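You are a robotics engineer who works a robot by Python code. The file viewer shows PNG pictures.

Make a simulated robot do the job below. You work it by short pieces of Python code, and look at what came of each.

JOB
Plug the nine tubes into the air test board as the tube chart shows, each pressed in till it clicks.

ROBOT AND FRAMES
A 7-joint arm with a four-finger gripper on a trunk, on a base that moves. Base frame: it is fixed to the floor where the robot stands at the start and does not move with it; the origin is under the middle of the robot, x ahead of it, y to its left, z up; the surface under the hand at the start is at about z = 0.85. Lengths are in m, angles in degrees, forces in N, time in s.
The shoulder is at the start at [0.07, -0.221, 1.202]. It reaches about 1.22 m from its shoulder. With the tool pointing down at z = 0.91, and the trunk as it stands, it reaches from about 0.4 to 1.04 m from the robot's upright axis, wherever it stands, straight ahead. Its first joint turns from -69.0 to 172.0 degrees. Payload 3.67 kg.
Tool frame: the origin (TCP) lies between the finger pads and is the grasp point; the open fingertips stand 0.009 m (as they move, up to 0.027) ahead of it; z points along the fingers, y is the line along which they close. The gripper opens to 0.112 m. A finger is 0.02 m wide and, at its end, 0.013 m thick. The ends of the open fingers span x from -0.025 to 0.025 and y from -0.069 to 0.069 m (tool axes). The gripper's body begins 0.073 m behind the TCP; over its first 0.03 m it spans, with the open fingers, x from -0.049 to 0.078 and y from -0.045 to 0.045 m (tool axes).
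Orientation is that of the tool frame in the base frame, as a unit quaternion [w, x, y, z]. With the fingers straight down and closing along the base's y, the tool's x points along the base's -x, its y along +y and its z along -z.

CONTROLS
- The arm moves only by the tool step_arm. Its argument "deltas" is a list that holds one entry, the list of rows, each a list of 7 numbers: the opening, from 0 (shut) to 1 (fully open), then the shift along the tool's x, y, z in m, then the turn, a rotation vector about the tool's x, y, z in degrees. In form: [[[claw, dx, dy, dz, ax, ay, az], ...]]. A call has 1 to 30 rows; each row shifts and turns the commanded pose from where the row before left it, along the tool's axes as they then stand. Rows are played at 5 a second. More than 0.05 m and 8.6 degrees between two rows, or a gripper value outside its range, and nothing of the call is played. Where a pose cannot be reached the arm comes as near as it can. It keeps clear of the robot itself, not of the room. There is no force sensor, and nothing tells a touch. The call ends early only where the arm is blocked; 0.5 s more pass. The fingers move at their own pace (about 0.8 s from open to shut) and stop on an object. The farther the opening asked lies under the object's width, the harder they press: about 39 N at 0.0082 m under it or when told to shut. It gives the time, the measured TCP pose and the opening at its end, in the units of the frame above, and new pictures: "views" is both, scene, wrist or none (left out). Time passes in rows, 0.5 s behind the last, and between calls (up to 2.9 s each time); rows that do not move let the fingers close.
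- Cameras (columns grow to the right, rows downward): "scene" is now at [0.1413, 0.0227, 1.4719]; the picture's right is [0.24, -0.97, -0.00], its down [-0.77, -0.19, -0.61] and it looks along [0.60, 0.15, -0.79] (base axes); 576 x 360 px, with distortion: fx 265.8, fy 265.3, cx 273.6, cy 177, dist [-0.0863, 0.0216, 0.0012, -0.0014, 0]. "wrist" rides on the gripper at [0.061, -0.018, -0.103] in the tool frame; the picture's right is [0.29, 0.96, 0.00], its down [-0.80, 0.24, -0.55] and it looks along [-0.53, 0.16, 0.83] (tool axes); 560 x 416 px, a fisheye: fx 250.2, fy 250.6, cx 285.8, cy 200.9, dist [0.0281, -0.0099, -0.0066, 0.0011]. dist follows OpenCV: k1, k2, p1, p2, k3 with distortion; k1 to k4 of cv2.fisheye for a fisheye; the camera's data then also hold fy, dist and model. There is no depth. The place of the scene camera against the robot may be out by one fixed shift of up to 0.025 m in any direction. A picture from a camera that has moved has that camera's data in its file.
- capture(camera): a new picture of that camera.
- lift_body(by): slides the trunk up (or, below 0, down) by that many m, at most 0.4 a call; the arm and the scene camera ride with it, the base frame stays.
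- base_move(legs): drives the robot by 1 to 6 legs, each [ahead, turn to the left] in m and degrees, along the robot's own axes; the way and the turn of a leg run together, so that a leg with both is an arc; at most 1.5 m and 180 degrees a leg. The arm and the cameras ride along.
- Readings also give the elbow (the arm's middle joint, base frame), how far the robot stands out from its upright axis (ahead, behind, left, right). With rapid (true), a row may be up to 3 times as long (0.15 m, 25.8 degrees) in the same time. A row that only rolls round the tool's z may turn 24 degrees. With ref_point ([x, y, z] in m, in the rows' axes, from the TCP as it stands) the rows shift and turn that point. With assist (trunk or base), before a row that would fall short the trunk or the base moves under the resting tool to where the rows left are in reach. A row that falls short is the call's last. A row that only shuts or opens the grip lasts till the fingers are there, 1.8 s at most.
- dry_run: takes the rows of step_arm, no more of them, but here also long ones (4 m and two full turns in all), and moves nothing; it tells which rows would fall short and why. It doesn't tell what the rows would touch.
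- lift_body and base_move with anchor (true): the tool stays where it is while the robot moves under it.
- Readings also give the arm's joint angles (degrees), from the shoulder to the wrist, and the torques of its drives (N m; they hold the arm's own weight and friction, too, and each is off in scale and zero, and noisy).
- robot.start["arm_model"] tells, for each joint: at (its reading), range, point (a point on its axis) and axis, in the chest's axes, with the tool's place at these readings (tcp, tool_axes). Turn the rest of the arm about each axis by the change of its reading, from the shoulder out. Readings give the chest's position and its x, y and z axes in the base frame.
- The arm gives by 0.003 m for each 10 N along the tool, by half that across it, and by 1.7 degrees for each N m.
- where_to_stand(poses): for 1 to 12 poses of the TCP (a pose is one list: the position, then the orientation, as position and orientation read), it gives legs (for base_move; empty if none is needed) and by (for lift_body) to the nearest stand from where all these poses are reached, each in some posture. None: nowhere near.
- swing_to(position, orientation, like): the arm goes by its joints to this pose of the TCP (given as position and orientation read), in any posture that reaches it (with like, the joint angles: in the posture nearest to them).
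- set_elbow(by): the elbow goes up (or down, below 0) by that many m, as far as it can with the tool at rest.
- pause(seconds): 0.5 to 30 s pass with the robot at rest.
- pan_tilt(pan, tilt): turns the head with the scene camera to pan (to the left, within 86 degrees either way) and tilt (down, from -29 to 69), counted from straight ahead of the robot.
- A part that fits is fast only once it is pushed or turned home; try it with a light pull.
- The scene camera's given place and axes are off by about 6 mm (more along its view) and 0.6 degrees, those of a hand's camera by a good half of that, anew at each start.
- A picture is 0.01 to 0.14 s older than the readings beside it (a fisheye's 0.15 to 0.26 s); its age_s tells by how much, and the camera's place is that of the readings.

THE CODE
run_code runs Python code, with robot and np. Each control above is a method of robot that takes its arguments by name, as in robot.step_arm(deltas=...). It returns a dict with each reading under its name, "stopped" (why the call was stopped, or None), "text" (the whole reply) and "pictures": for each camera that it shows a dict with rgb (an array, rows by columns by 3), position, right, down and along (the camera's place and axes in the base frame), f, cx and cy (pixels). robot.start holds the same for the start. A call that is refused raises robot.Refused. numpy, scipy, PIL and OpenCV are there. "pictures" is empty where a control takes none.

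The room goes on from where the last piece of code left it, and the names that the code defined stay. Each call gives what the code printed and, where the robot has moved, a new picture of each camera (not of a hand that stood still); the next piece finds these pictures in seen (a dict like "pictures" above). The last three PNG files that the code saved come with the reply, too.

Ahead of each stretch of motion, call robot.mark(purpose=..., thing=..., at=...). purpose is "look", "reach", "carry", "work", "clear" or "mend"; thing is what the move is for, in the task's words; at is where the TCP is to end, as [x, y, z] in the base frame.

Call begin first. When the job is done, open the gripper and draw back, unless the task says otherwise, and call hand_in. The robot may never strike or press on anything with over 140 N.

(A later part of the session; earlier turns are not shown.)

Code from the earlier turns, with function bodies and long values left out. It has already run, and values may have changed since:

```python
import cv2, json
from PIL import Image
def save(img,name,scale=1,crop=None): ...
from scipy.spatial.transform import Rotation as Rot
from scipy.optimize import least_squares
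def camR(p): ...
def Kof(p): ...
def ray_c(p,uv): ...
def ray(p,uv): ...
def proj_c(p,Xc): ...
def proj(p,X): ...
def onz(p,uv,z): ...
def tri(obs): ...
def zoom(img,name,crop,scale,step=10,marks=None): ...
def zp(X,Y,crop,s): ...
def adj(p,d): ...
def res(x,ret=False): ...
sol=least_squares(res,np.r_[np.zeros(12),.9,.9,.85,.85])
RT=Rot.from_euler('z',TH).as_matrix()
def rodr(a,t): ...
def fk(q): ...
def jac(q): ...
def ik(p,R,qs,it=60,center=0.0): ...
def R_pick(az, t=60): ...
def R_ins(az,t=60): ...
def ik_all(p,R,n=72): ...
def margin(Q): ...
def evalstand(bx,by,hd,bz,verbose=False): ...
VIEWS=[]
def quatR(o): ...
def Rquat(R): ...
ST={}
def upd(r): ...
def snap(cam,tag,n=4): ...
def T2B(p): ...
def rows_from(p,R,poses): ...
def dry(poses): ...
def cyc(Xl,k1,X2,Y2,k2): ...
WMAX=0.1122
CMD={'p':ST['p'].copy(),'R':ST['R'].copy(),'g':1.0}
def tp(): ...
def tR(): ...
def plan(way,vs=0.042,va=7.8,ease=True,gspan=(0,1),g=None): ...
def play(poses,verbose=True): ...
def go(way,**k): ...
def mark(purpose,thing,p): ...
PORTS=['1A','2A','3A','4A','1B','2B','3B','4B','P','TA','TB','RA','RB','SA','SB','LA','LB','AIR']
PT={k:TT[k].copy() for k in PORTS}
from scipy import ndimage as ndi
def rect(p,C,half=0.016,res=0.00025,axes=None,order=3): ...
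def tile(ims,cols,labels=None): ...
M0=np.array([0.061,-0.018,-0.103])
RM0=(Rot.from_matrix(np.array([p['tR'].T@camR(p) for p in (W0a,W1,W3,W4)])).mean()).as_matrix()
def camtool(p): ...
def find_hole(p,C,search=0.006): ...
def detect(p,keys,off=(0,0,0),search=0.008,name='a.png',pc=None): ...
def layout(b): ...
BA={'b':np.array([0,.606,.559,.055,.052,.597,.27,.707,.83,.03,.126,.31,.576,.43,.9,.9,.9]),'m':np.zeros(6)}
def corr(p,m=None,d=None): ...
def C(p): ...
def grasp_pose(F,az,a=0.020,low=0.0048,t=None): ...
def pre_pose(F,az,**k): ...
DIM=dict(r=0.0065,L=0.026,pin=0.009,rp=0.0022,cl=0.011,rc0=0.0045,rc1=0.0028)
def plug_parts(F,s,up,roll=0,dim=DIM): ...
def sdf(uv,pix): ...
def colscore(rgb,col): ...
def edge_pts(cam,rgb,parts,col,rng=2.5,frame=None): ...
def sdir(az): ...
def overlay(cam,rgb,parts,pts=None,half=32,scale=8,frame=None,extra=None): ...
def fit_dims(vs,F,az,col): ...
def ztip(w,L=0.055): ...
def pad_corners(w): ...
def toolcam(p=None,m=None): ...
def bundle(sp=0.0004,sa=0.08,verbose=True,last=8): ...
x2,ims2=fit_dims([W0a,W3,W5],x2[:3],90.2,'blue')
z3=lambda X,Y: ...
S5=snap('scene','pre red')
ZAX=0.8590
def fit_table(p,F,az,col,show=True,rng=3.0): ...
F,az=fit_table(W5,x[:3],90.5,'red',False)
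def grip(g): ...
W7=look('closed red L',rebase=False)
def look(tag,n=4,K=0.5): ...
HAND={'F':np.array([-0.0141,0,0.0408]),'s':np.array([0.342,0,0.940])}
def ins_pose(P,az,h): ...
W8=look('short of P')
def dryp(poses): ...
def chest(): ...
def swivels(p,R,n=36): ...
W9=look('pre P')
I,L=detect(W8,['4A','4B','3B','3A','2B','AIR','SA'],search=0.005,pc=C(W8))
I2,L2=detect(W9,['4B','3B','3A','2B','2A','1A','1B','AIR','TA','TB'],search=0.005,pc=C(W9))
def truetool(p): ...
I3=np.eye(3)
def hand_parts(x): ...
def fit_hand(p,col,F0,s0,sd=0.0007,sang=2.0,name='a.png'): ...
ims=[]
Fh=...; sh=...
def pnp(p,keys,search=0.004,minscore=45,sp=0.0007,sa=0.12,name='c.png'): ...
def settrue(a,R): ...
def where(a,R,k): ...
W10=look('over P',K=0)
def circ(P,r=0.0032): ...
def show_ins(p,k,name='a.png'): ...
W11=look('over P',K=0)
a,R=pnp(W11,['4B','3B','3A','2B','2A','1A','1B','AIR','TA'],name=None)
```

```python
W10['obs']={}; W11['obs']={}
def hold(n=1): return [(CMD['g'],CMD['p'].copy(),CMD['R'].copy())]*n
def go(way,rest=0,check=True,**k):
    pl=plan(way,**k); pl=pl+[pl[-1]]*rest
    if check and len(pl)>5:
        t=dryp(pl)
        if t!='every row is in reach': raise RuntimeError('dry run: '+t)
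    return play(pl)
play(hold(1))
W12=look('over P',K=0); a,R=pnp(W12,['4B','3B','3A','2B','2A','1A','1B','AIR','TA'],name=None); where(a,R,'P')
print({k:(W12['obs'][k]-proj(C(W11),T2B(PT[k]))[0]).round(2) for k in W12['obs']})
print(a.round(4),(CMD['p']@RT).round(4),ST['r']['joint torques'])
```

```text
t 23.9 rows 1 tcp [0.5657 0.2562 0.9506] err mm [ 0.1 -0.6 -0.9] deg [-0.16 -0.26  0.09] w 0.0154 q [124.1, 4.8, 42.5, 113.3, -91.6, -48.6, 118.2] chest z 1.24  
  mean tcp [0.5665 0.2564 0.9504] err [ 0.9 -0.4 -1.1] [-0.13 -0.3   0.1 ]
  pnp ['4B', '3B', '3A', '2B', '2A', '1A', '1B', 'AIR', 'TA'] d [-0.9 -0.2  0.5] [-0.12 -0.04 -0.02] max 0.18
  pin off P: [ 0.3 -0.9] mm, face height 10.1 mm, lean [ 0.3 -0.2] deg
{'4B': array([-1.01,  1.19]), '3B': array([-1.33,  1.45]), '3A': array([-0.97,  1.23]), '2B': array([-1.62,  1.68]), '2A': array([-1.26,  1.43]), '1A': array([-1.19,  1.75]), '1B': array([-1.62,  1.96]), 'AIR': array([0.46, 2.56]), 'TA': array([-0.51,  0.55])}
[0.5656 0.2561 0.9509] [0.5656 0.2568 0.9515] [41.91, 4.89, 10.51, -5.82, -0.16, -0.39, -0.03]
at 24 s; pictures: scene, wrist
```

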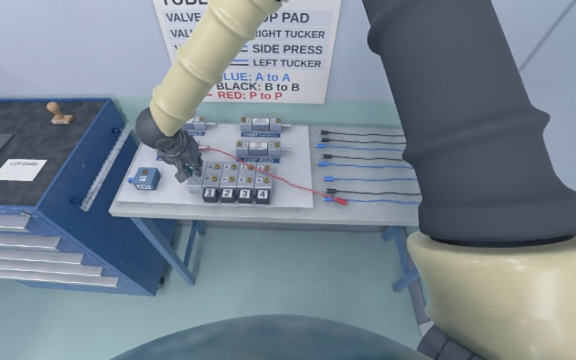

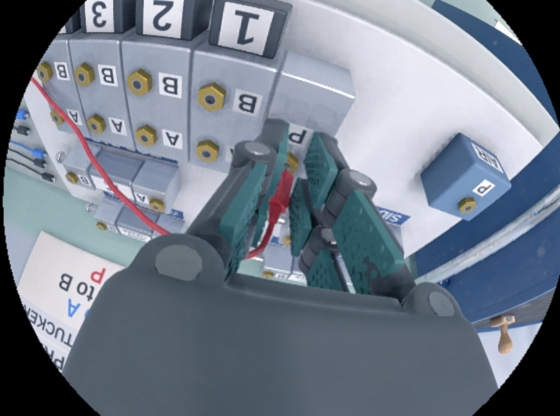

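```python
settrue(a,R)
mark('work','red tube',ins_pose(PT['P'],180,0.0)[0])
def ins_rows(k,az,hs,off=(0,0),g=None):
    out=[]
    for h in hs:
        p,R=ins_pose(PT[k]+np.array([off[0],off[1],0]),az,h); out.append((CMD['g'] if g is None else g,T2B(p),RT@R))
    return out
play(ins_rows('P',180,[0.009,0.006,0.003,0.0,0.0]))
W13=look('in P',K=0); a,R=pnp(W13,['4B','3B','3A','2B','2A','1A','1B','AIR','TA'],name=None); where(a,R,'P'); print(ST['r']['joint torques'])
Fh,sh,im=fit_hand(W13,'red',HAND['F'],HAND['s']); show_ins(W13,'P')
```

```text
t 25.2 rows 5 tcp [0.565  0.258  0.9441] err mm [-0.6  1.2  3.1] deg [-0.3  -0.34  0.06] w 0.0154 q [123.7, 4.4, 42.0, 113.0, -92.0, -48.3, 118.7] chest z 1.2401  
  mean tcp [0.5657 0.2569 0.9436] err [0.1 0.1 2.5] [-0.26 -0.35  0.03]
  pnp ['4B', '3B', '3A', '2B', '2A', '1A', '1B', 'AIR'] d [-0.3 -0.7  1.9] [ 0.11 -0.02 -0.02] max 0.22
  pin off P: [ 0.2 -0.6] mm, face height 4.7 mm, lean [ 0.4 -0.2] deg
[35.99, 4.25, 8.73, -4.73, 0.12, 0.38, 0.08]
  in hand F [-0.0145  0.0006  0.0403] pitch,yaw,roll [21.1  2.3 -2.9] tip [-0.0116  0.0009  0.0478] n 45 rms 0.24
at 25 s; pictures: scene, wrist, a.png
```

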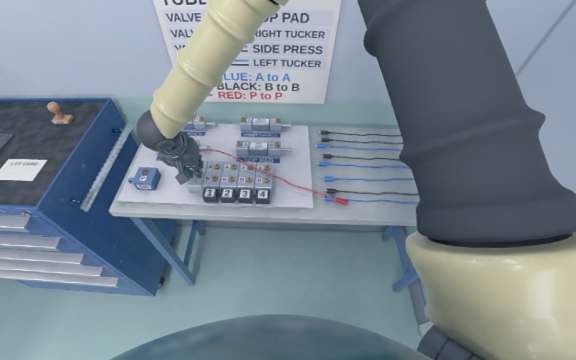

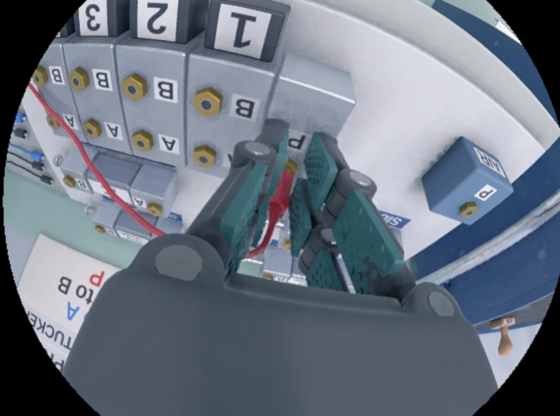

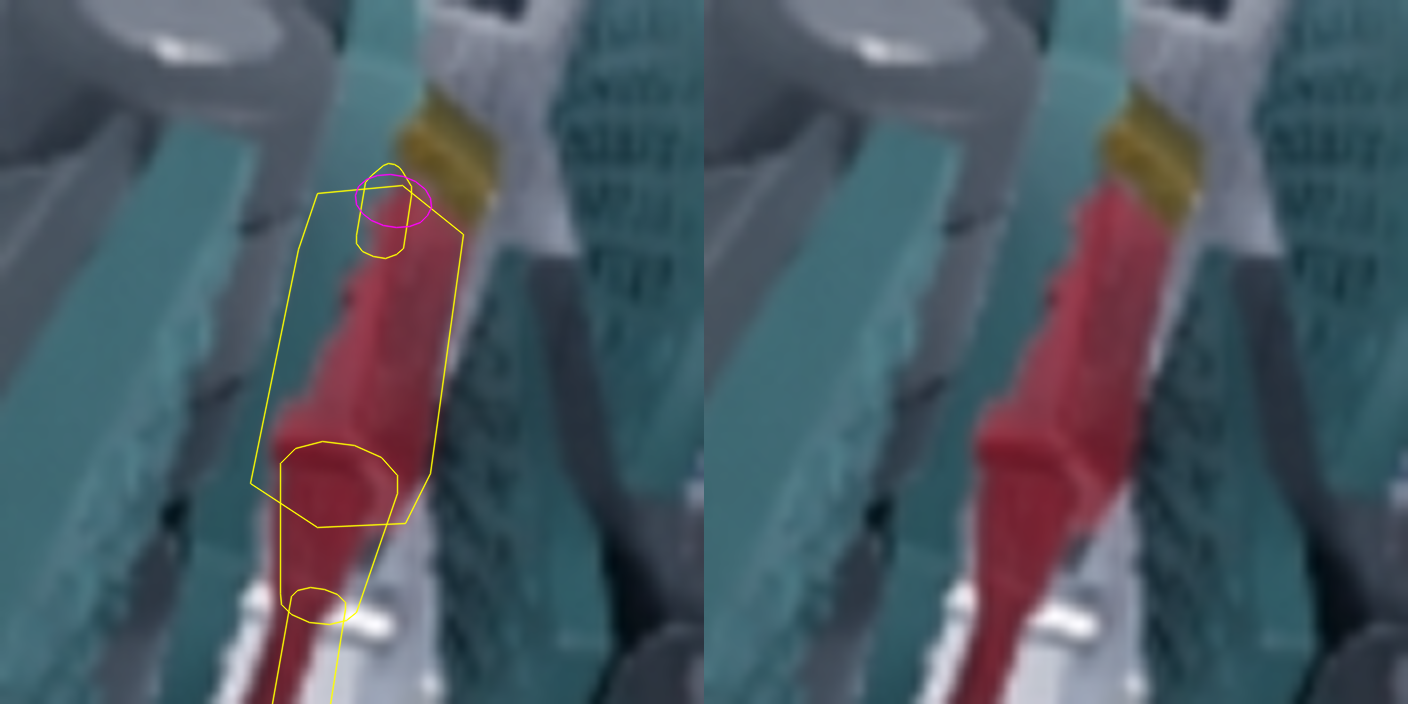

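```python
W13['obs']={}
def force(tq0,r=None):
    r=ST['r'] if r is None else r
    q=np.radians(r['joint angles']); p,R,J,_=jac(q); c,Rc=chest()
    d=np.array(r['joint torques'])-np.array(tq0); Jz=(Rc@J[:3])[2]
    return -(Jz[:4]@d[:4])/(Jz[:4]@Jz[:4])
TQ0=[42.0,5.2,11.8,-5.9,-.2,-.25,0]
print('force before',force(TQ0).round(1))
play(ins_rows('P',180,[-0.002,-0.004,-0.004,-0.004]))
W14=look('in P',K=0); a,R=pnp(W14,['4B','3B','3A','2B','2A','1A','1B','AIR','TA'],name=None,sp=0.0015); where(a,R,'P'); print(ST['r']['joint torques'],force(TQ0).round(1)); W14['obs']={}
Fh,sh,im=fit_hand(W14,'red',HAND['F'],HAND['s']); show_ins(W14,'P')
```

```text
force before 9.6
t 26.0 rows 4 tcp [0.565  0.2582 0.9427] err mm [-0.6  1.4  5.7] deg [-0.12 -0.62 -0.02] w 0.0154 q [123.6, 4.0, 41.8, 113.0, -92.6, -48.2, 119.4] chest z 1.2397  
  mean tcp [0.5657 0.2585 0.9422] err [0.1 1.8 5.2] [-0.13 -0.6  -0.02]
  pnp ['4B', '3B', '3A', '2B', '2A', '1A', '1B', 'AIR'] d [-0.4 -1.5  0.4] [-0.05  0.07 -0.04] max 0.41
  pin off P: [ 0.  -0.1] mm, face height 1.7 mm, lean [ 0.5 -0.2] deg
[32.58, 3.92, 8.25, -2.72, 0.45, 0.61, 0.04] 14.9
  in hand F [-0.0148  0.0006  0.0402] pitch,yaw,roll [20.7  1.7  0.2] tip [-0.012   0.0008  0.0477] n 40 rms 0.24
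at 26 s; pictures: scene, wrist, a.png
```

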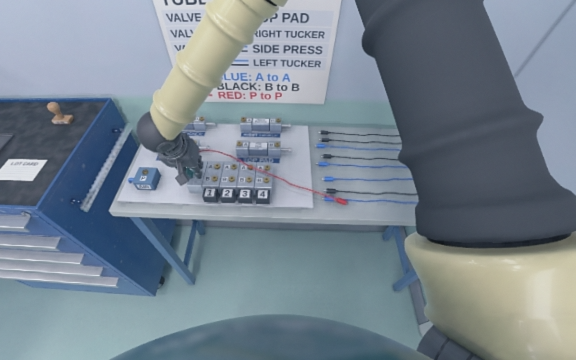

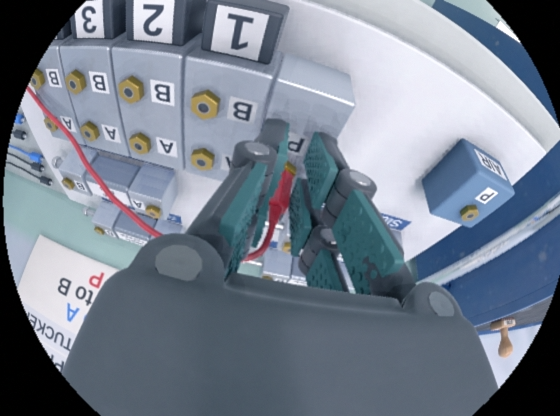

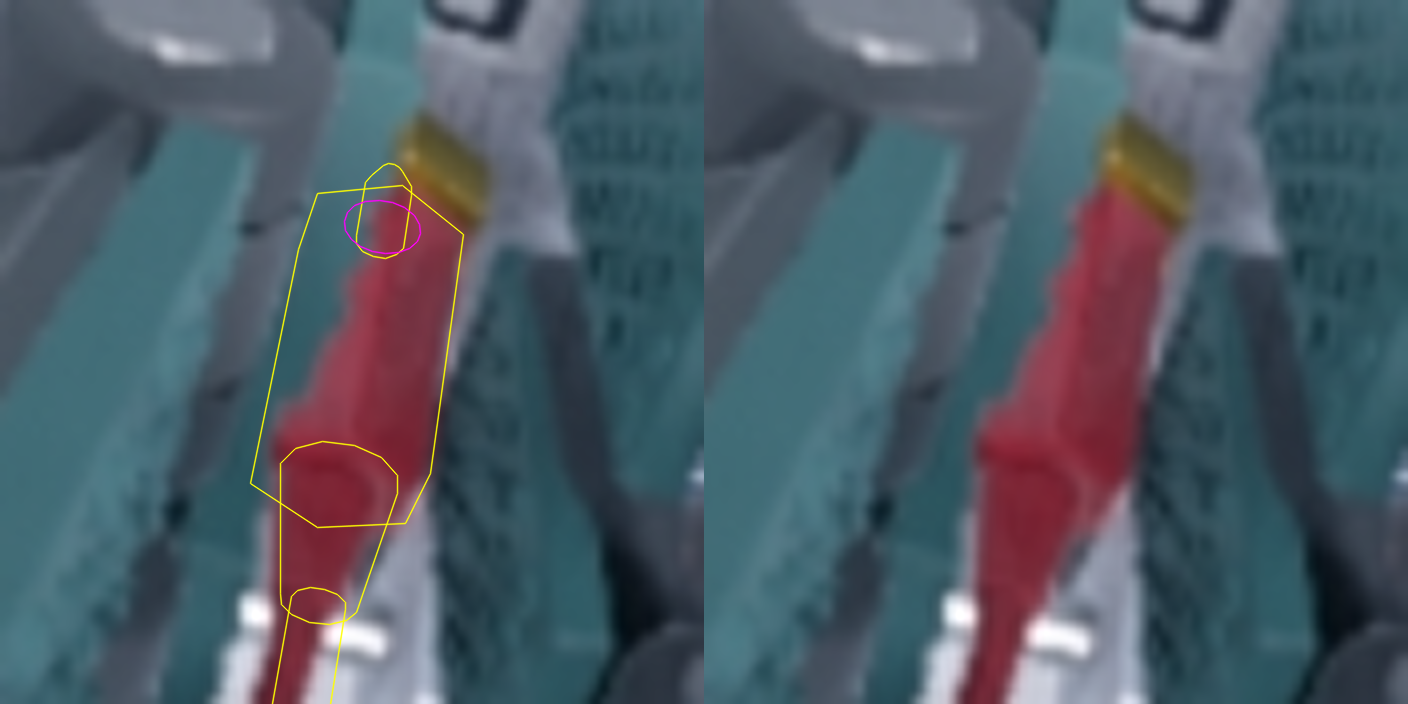

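```python
def status(k,keys,col,tag='in',show=True):
    p=look(tag+' '+k,K=0); a,R=pnp(p,keys,name=None,sp=0.0015,sa=0.2); p['obs']={}
    Fh,sh,im=fit_hand(p,col,HAND['F'],HAND['s'])
    Fw=a+R@Fh; print('  >> face off %s: %s mm  force %.1f'%(k,((Fw-PT[k])*1e3).round(1),force(TQ0)))
    if show: show_ins(p,k)
    return p
KP=['4B','3B','3A','2B','2A','1A','1B','AIR']
play(ins_rows('P',180,[-0.006,-0.008,-0.008,-0.008]))
p=status('P',KP,'red')
```

```text
t 26.9 rows 4 tcp [0.5648 0.2585 0.9418] err mm [-0.8  1.7  8.8] deg [-0.04 -1.24  0.03] w 0.0154 q [123.2, 4.2, 42.0, 113.1, -93.8, -48.7, 120.3] chest z 1.2395  
  mean tcp [0.5654 0.2586 0.941 ] err [-0.2  1.8  8. ] [-0.02 -1.19  0.03]
  pnp ['3B', '3A', '2B', '2A', '1A', '1B', 'AIR'] d [-0.4 -1.5  1. ] [0.   0.08 0.02] max 0.08
  in hand F [-0.0146  0.0001  0.0403] pitch,yaw,roll [21.   0.6  0.6] tip [-0.0117  0.0002  0.0478] n 44 rms 0.27
  >> face off P: [-0.2  0.2  1.4] mm  force 21.6
at 27 s; pictures: scene, wrist, a.png
```

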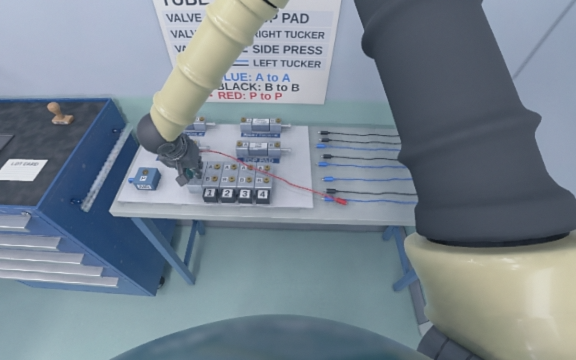

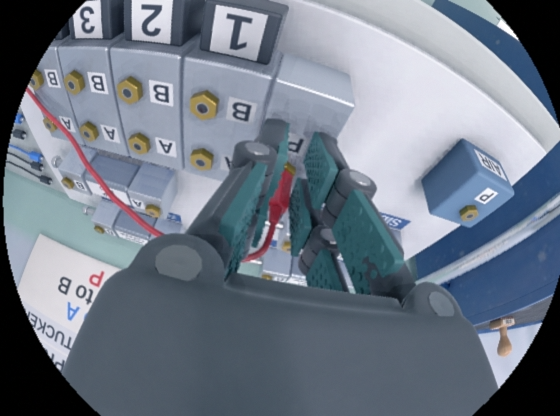

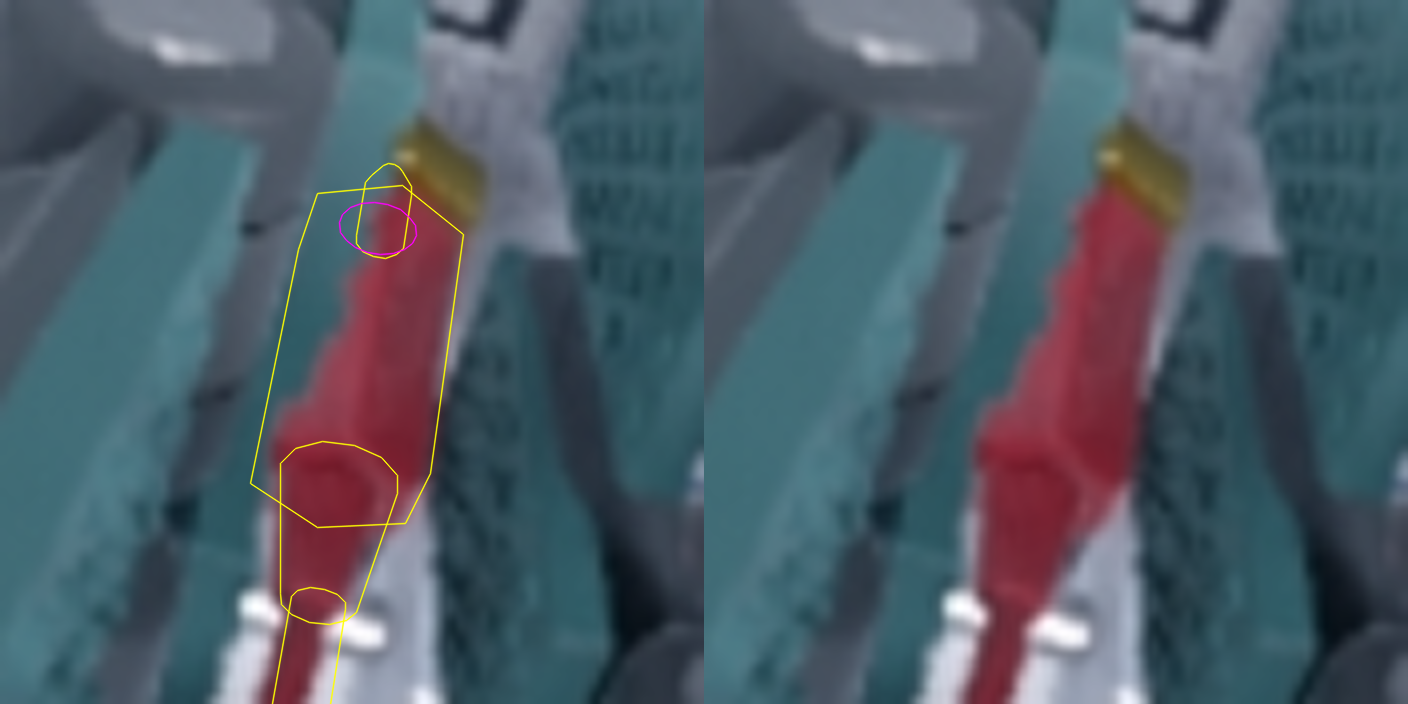

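```python
play(ins_rows('P',180,[-0.002,0.002,0.004,0.004,0.004]))
p=status('P',KP,'red')
```

```text
t 28.0 rows 5 tcp [0.5658 0.2577 0.9432] err mm [ 0.2  0.9 -1.8] deg [-0.04  0.68  0.05] w 0.0154 q [123.2, 5.0, 42.4, 112.7, -91.4, -48.3, 117.6] chest z 1.2401  
  mean tcp [0.5665 0.2582 0.9428] err [ 0.9  1.4 -2.2] [-0.03  0.68  0.12]
  pnp ['4B', '3B', '3A', '2B', '2A', '1A', '1B', 'AIR'] d [-0.6 -0.9  0.3] [-0.04  0.1   0.01] max 0.45
  in hand F [-0.0149  0.0002  0.0402] pitch,yaw,roll [20.9  0.5  1.2] tip [-0.012   0.0002  0.0477] n 44 rms 0.24
  >> face off P: [-0.2  0.3  1.8] mm  force -7.2
at 28 s; pictures: scene, wrist, a.png
```

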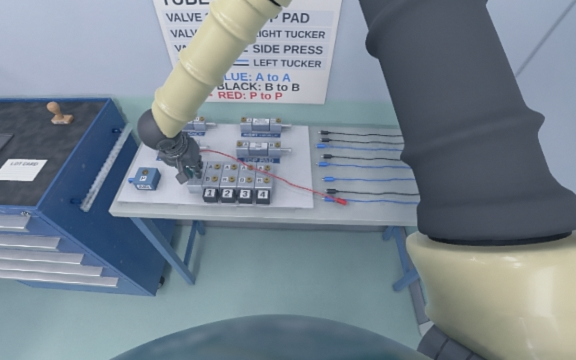

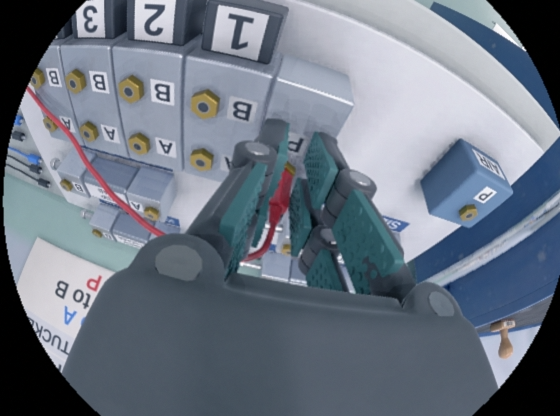

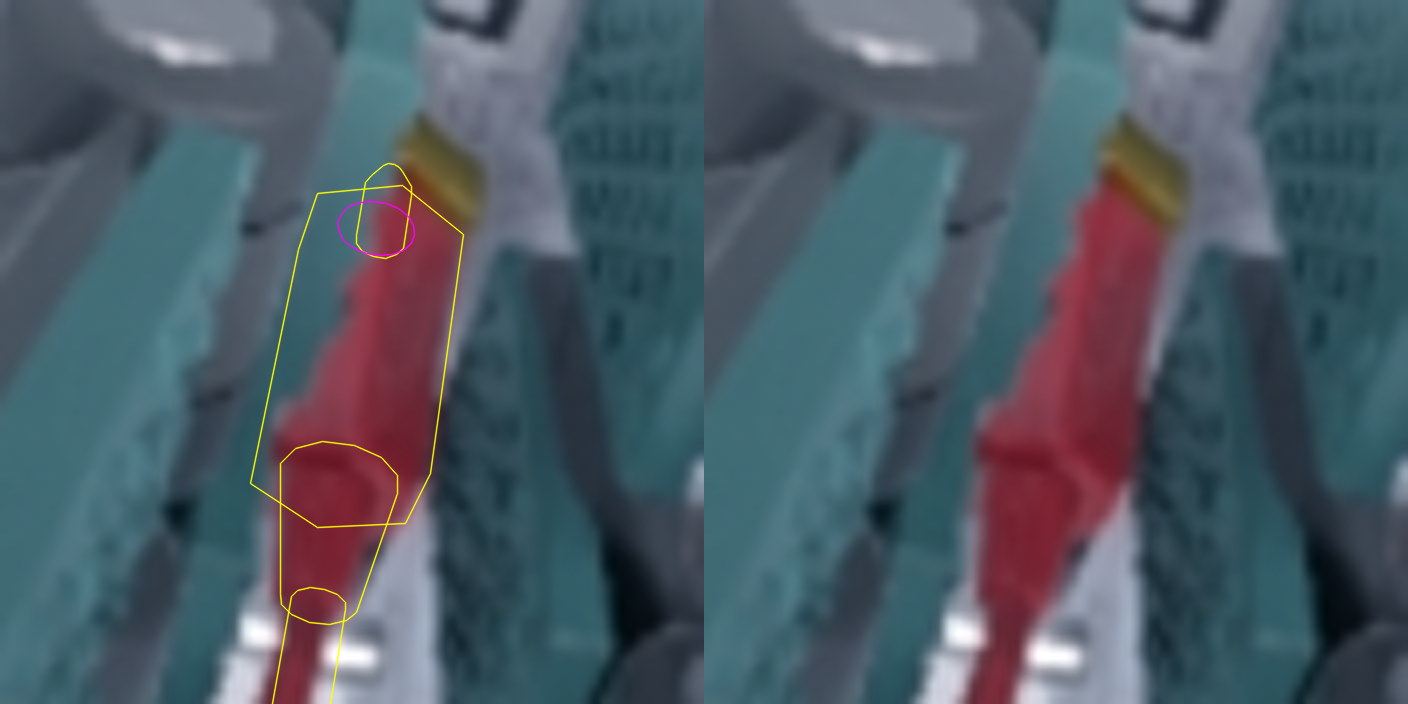

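```python
play(ins_rows('P',180,[-0.002,-0.008,-0.012,-0.014,-0.014,-0.014]))
p=status('P',KP,'red')
```

```text
t 29.3 rows 6 tcp [0.5641 0.2579 0.9399] err mm [-1.5  1.2 12.9] deg [ 0.31 -1.33 -0.02] w 0.0154 q [123.4, 3.8, 41.5, 113.2, -94.3, -47.9, 121.0] chest z 1.2405  
  mean tcp [0.564  0.2581 0.939 ] err [-1.6  1.3 12. ] [ 0.32 -1.32  0.01]
  pnp ['3B', '3A', '2B', '2A', '1A', '1B', 'AIR'] d [ 0.4 -1.   1.8] [ 0.01 -0.06  0.06] max 0.11
  in hand F [-0.0138  0.      0.0408] pitch,yaw,roll [20.8  0.   5.3] tip [-0.011   0.      0.0482] n 42 rms 0.46
  >> face off P: [-1.   0.4 -0.1] mm  force 28.7
at 29 s; pictures: scene, wrist, a.png
```

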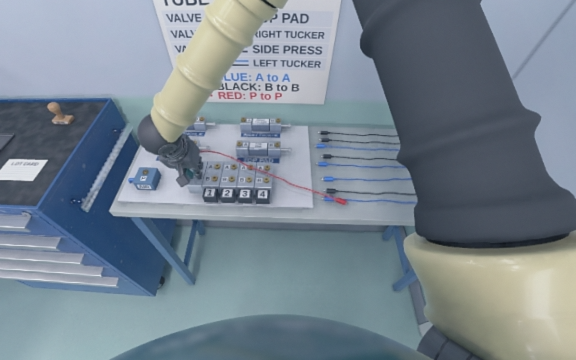

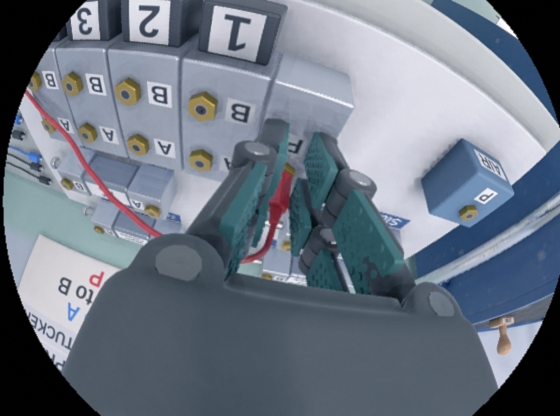

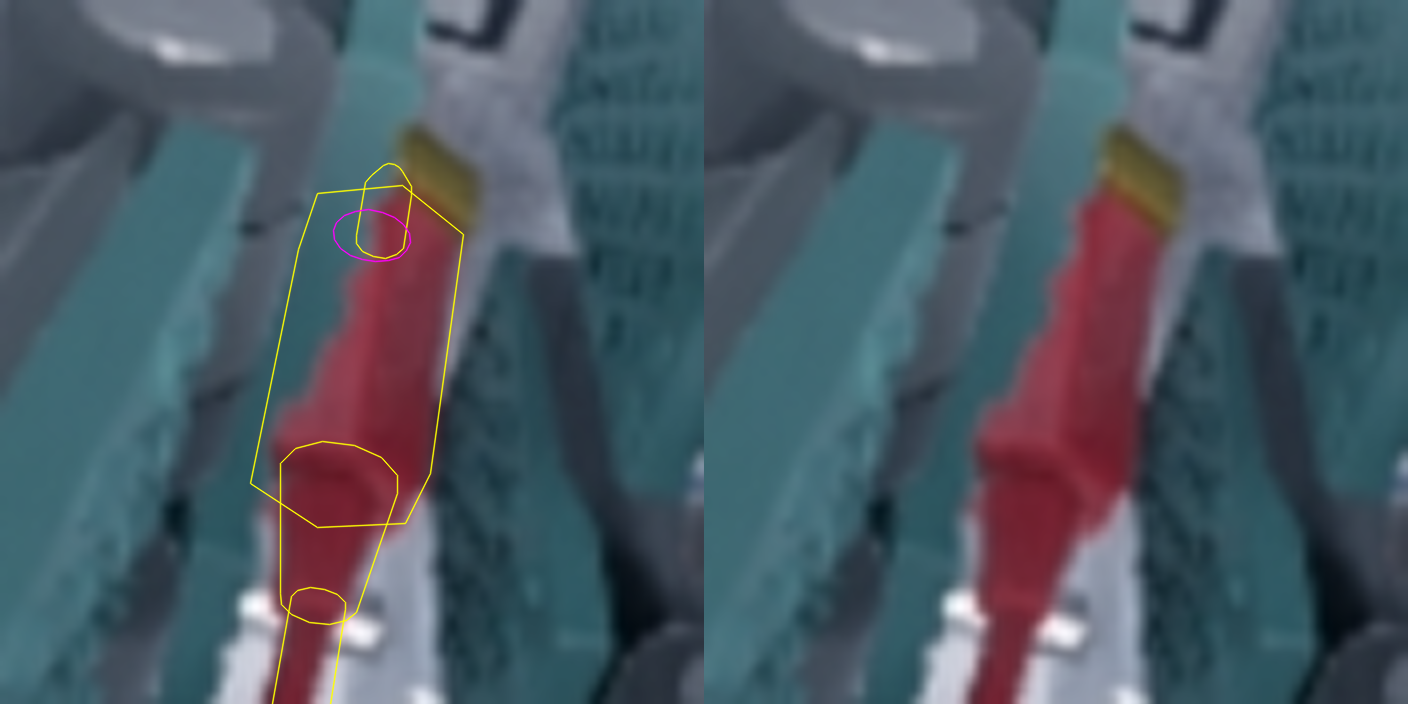

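```python
pA=VIEWS[-2]
play(ins_rows('P',180,[-0.006,0.0,0.003,0.003,0.003]))
p=status('P',KP,'red')
ims=[cv2.resize(q['rgb'][150:230,260:310],None,fx=10,fy=10,interpolation=cv2.INTER_CUBIC) for q in [v for v in VIEWS if v['cam']=='wrist'][-5:]]
Image.fromarray(tile(ims[1:],4)).save('b.png')
for q in [v for v in VIEWS if v['cam']=='wrist'][-5:]:
    a,R=truetool(q); print(((a+R@HAND['F']-PT['P'])*1e3).round(1),np.degrees((R@HAND['s'])[:2]).round(1))
```

```text
t 30.4 rows 5 tcp [0.5654 0.2575 0.9415] err mm [-0.2  0.7 -2.5] deg [0.22 0.97 0.32] w 0.0154 q [122.9, 5.3, 42.4, 112.8, -91.8, -48.0, 117.6] chest z 1.2414  
  mean tcp [0.5662 0.2579 0.9411] err [ 0.6  1.1 -2.9] [0.27 0.95 0.27]
  pnp ['3B', '3A', '2B', '2A', '1A', '1B', 'AIR'] d [-0.2 -0.9  0.5] [0.01 0.05 0.04] max 0.09
  in hand F [-0.0135  0.0007  0.0409] pitch,yaw,roll [20.4  1.1 10.9] tip [-0.0107  0.0009  0.0484] n 40 rms 0.52
  >> face off P: [-1.2  1.  -0.8] mm  force -6.3
[-0.1 -0.   1.7] [ 0.5 -0.2]
[-0.1  0.3  1.4] [ 1.1 -0. ]
[-0.3  0.4  1.6] [-0.8 -0.1]
[-0.3  0.7  0.6] [1.4 0.3]
[-0.3  0.6  0.1] [-1.   0.3]
at 30 s; pictures: scene, wrist, a.png
```

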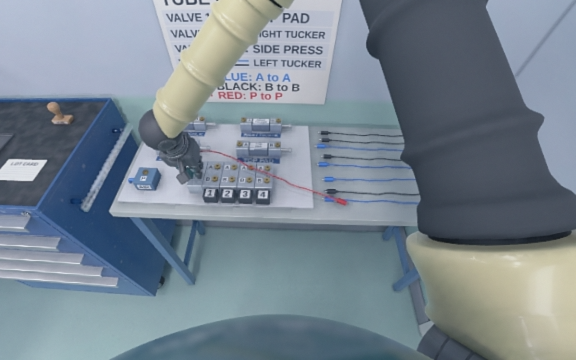

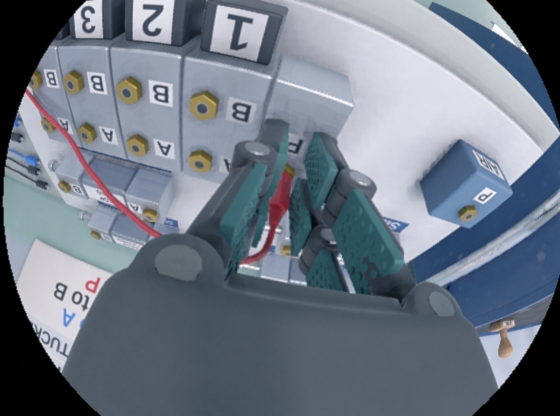

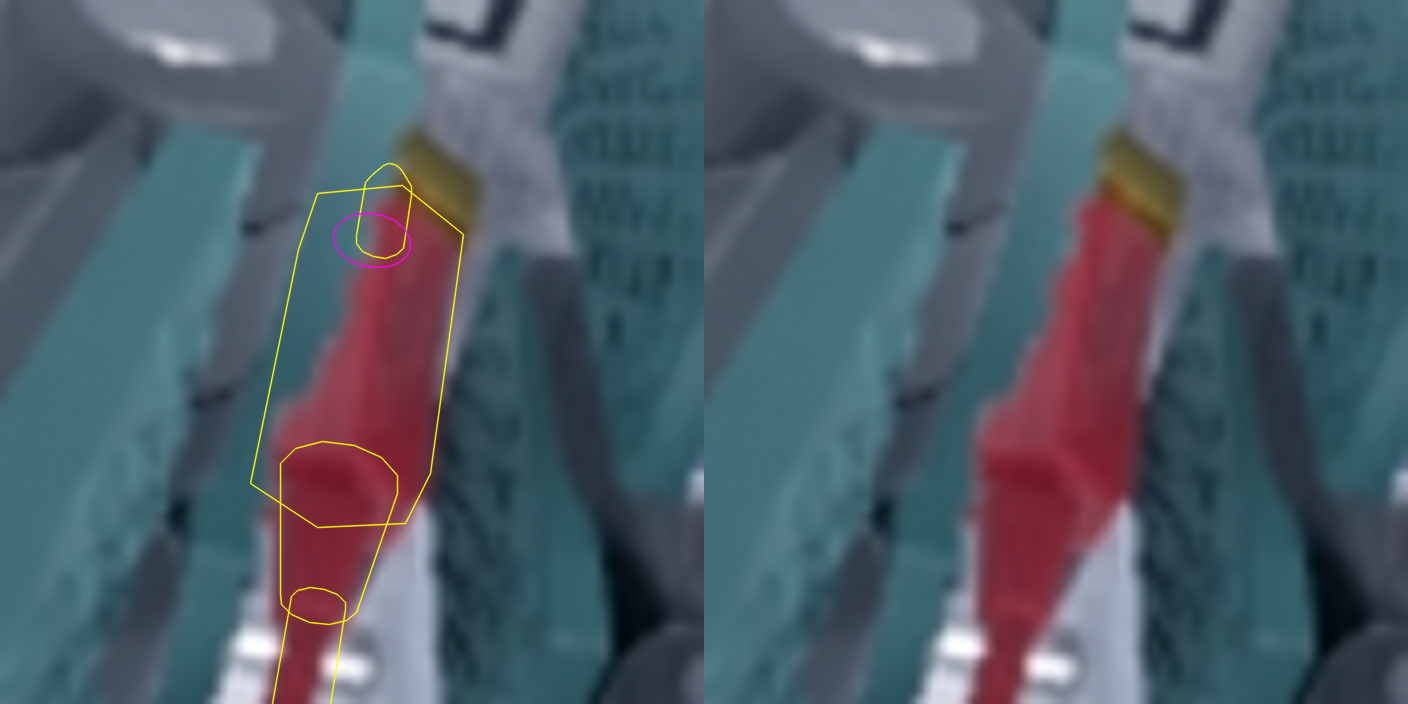

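View /workdir/runs/start0/b.png

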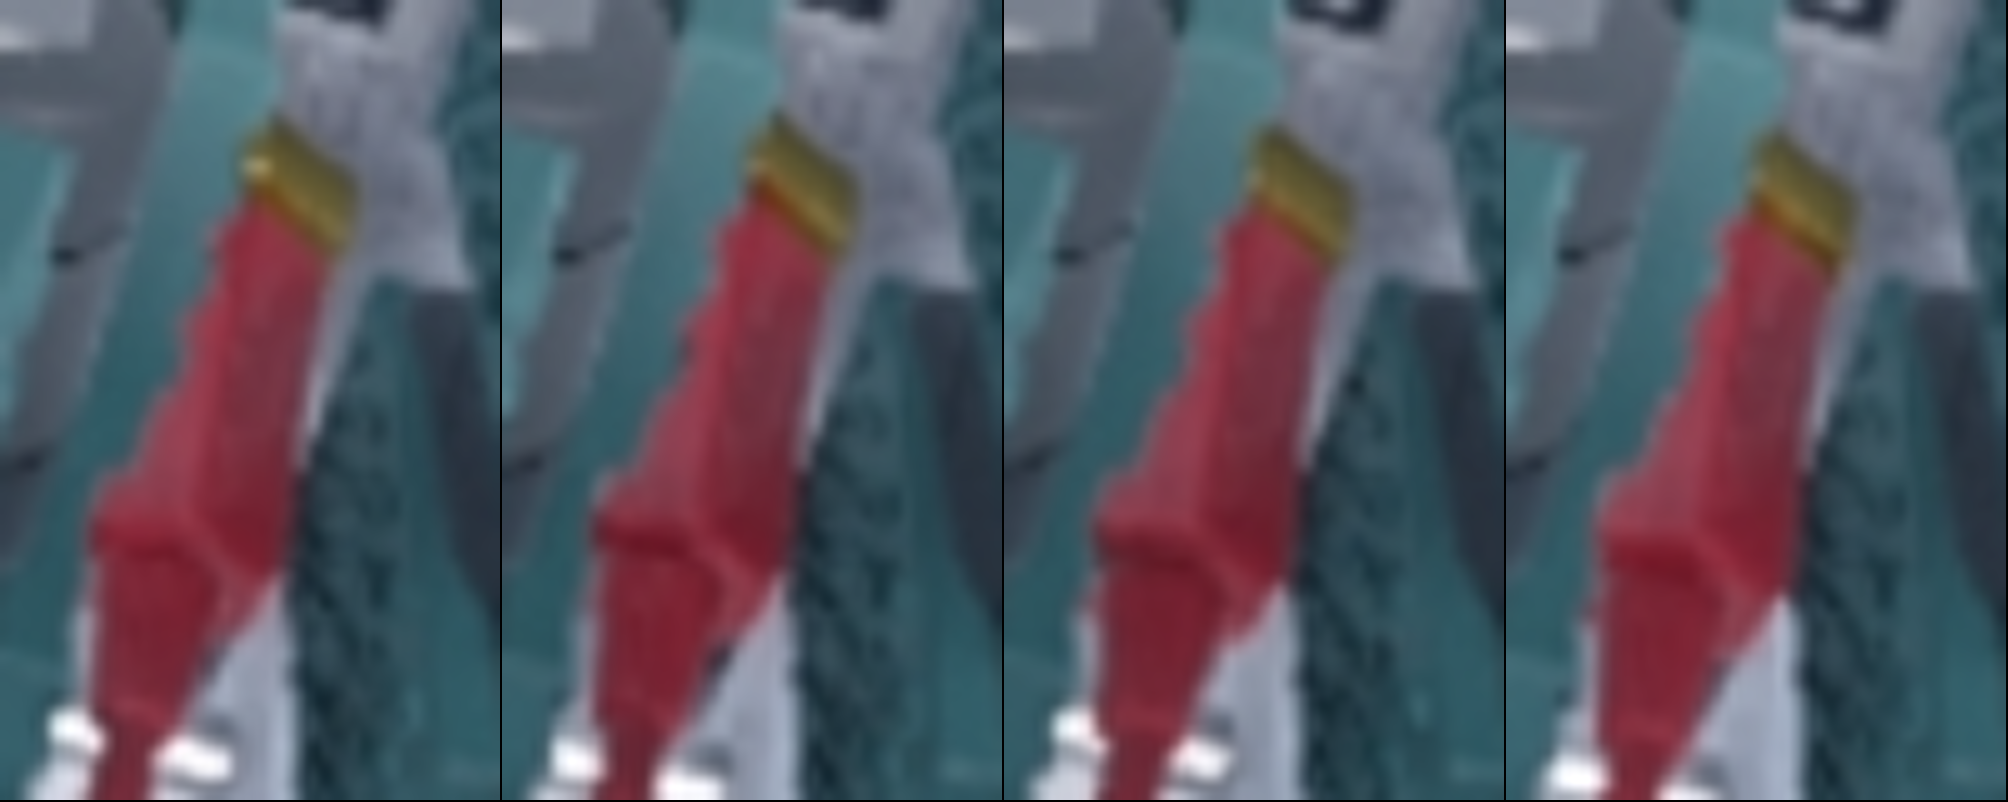

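```python
def scene_cal(p,keys):
    o={}
    for k in keys:
        a,uv=rect(adj(p,SD['d']),PT[k],0.02,0.0005); f=a.astype(np.float32); yel=np.clip((f[...,0]+f[...,1])/2-f[...,2]-8,0,None)
        if yel.max()<10: continue
        w=(yel>0.35*yel.max())*1.0; w=ndi.binary_fill_holes(w); c=ndi.center_of_mass(w); o[k]=uv[int(round(c[0])),int(round(c[1]))]
    ks=list(o); X=np.array([PT[k]-[0,0,0.003] for k in ks])@RT.T; U=np.array([o[k] for k in ks])
    s=least_squares(lambda d:np.r_[((proj(adj(p,d),X)-U)/0.3).ravel(),d[:3]/0.015,d[3:]/0.012],SD['d'],loss='soft_l1'); SD['d']=s.x
    print(len(ks),s.x.round(4),np.sqrt((s.fun[:-6]**2).mean())*.3)
SD={'d':sol.x[:6].copy()}
SD['d'][:3]=Rot.from_euler('z',45,degrees=True).apply(SD['d'][:3])
for i in range(3): scene_cal(S5,PORTS)
def topview(p,name,z=ZAX,X=(0.45,0.88),Y=(0.5,-0.7),res=0.0007,cam=None,marks=None):
    cam=cam or (adj(p,SD['d']) if p['cam']=='scene' else C(p))
    xs=np.arange(X[1],X[0],-res); ys=np.arange(Y[0],Y[1],-res); G=np.stack(np.broadcast_arrays(xs[:,None],ys[None,:],z),-1)
    uv=proj(cam,G.reshape(-1,3)@RT.T).reshape(len(xs),len(ys),2).astype(np.float32); a=cv2.remap(p['rgb'],uv[...,0],uv[...,1],cv2.INTER_CUBIC)
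    st=0.05 if res>0.0004 else 0.01
    for x in np.arange(np.ceil(X[0]/st)*st,X[1],st):
        r=int((X[1]-x)/res); cv2.line(a,(0,r),(10,r),(255,255,0),1); cv2.putText(a,'%.2f'%x,(12,r+4),0,0.4,(255,0,0),1)
    for y in np.arange(np.ceil(Y[1]/st)*st,Y[0],st):
        c=int((Y[0]-y)/res); cv2.line(a,(c,0),(c,10),(255,255,0),1); cv2.putText(a,'%.2f'%y,(c-16,22),0,0.35,(255,0,0),1)
    for m in (marks or []): cv2.drawMarker(a,(int((Y[0]-m[1])/res),int((X[1]-m[0])/res)),(255,0,255),0,9,1)
    if name: Image.fromarray(a).save(name)
    return a
S=snap('scene','P in')
topview(S,'a.png',X=(0.46,0.62),Y=(-0.02,-0.28),res=0.00025); topview(S5,'b.png',marks=[F,x2[:3]]);
```

```text
18 [ 0.0199 -0.0013 -0.0019 -0.0012  0.0021 -0.0075] 0.10140840178072641
18 [ 0.0197 -0.0011 -0.0026 -0.001   0.0015 -0.0078] 0.09490503965151599
18 [ 0.0196 -0.0009 -0.0031 -0.0009  0.0011 -0.008 ] 0.0918009383767742
at 30 s; pictures: a.png, b.png
```

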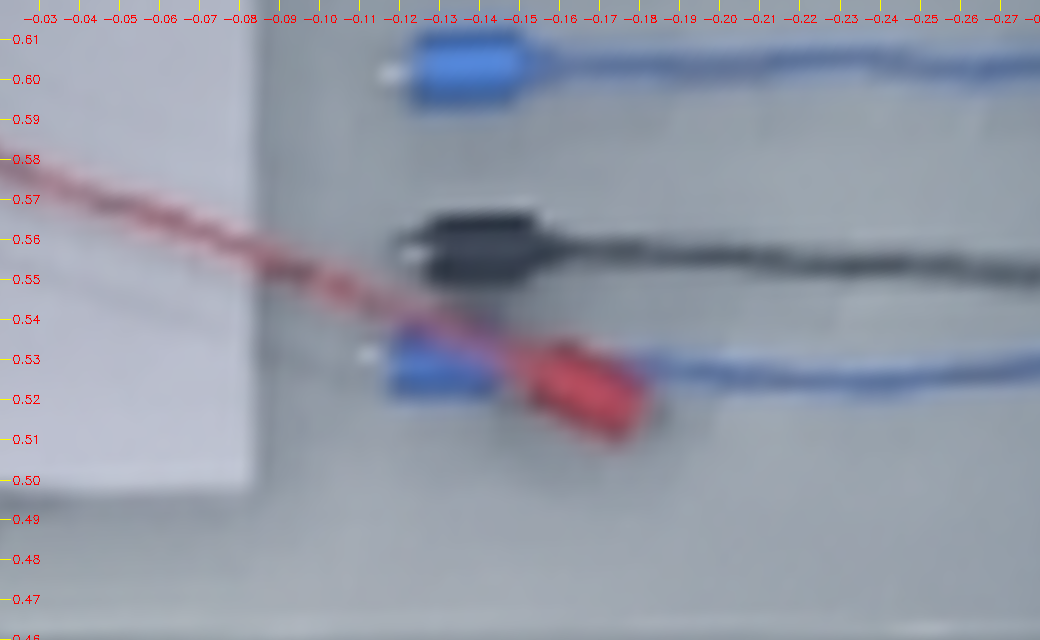

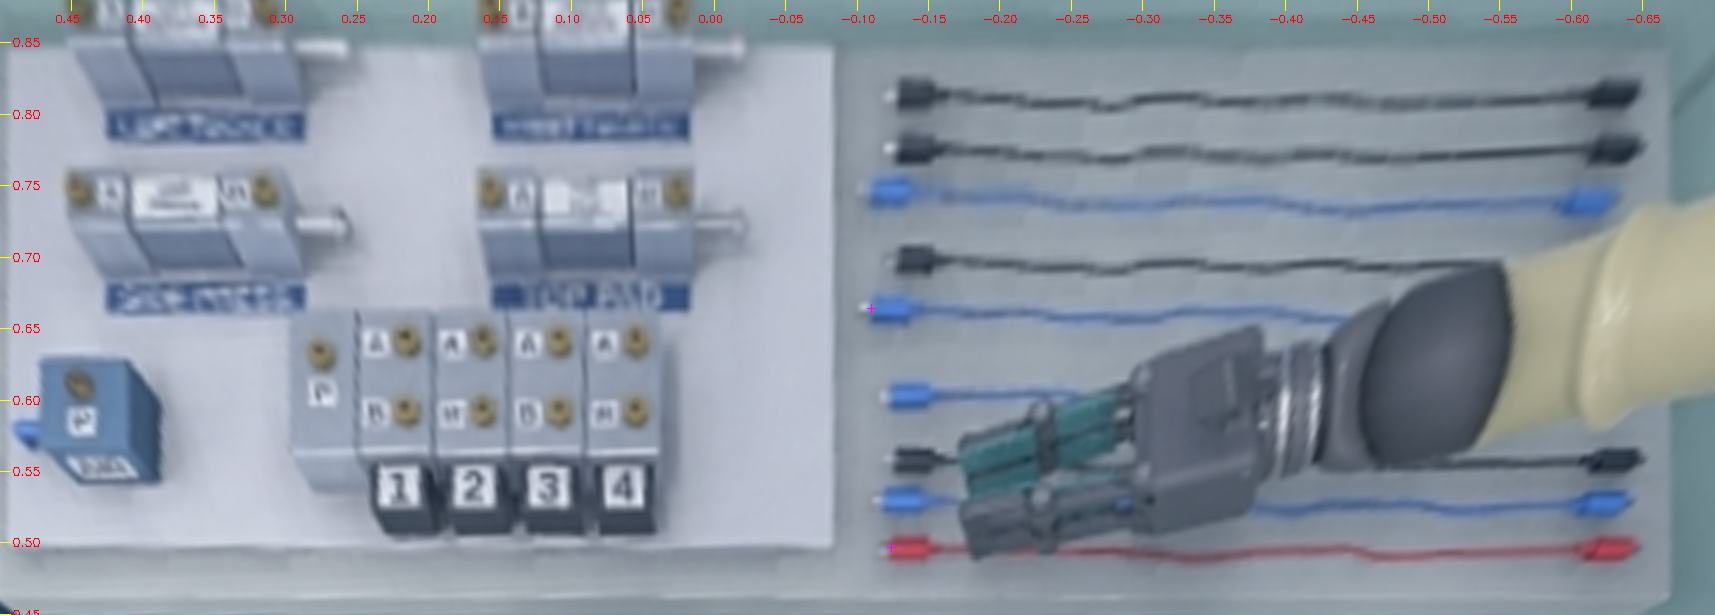

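```python
def release_rows(k,az,h=0.0015,g=0.022):
    return ins_rows(k,az,[h],g=g/WMAX)
F2=np.array([0.514,-0.178,0.861]); az2=248
pp,pR=pre_pose(F2,az2,t=60,a=0.018); pp=pp+[0,0,0.008]
mark('clear','red tube',[0.53,0.25,1.0])
play(release_rows('P',180,h=0.0005))
a,R=ins_pose(PT['P'],180,0.0005)
mark('reach','red tube',pp)
go([(a+[-0.022,0,0.022],R),(np.array([0.525,0.235,1.02]),R_pick(186,-13)),(np.array([0.52,0.08,1.05]),R_pick(215,17)),(np.array([0.535,-0.07,0.985]),R_pick(240,48)),(pp,pR)],rest=1,g=0.026/WMAX)
W=look('pre red R'); S=snap('scene','pre red R')
zoom(W['rgb'],'a.png',(220,100,370,290),7); zoom(S['rgb'],'b.png',(130,100,430,250),5,20)
```

```text
t 31.3 rows 1 tcp [0.5655 0.2561 0.9413] err mm [-0.1 -0.7 -0.2] deg [-0.02  0.31  0.08] w 0.0218 q [123.1, 4.8, 42.2, 112.9, -92.1, -48.3, 118.4] chest z 1.2412  
t 35.0 rows 17 tcp [ 0.5356 -0.1257  0.9289] err mm [1.  1.4 0.5] deg [0.15 0.29 0.08] w 0.0258 q [113.6, 27.6, 32.6, 112.8, -65.7, -98.6, 13.4] chest z 1.2393  
  mean tcp [ 0.5361 -0.1258  0.929 ] err [1.5 1.3 0.6] [0.13 0.3  0.09]
at 35 s; pictures: scene, wrist, a.png, b.png
```

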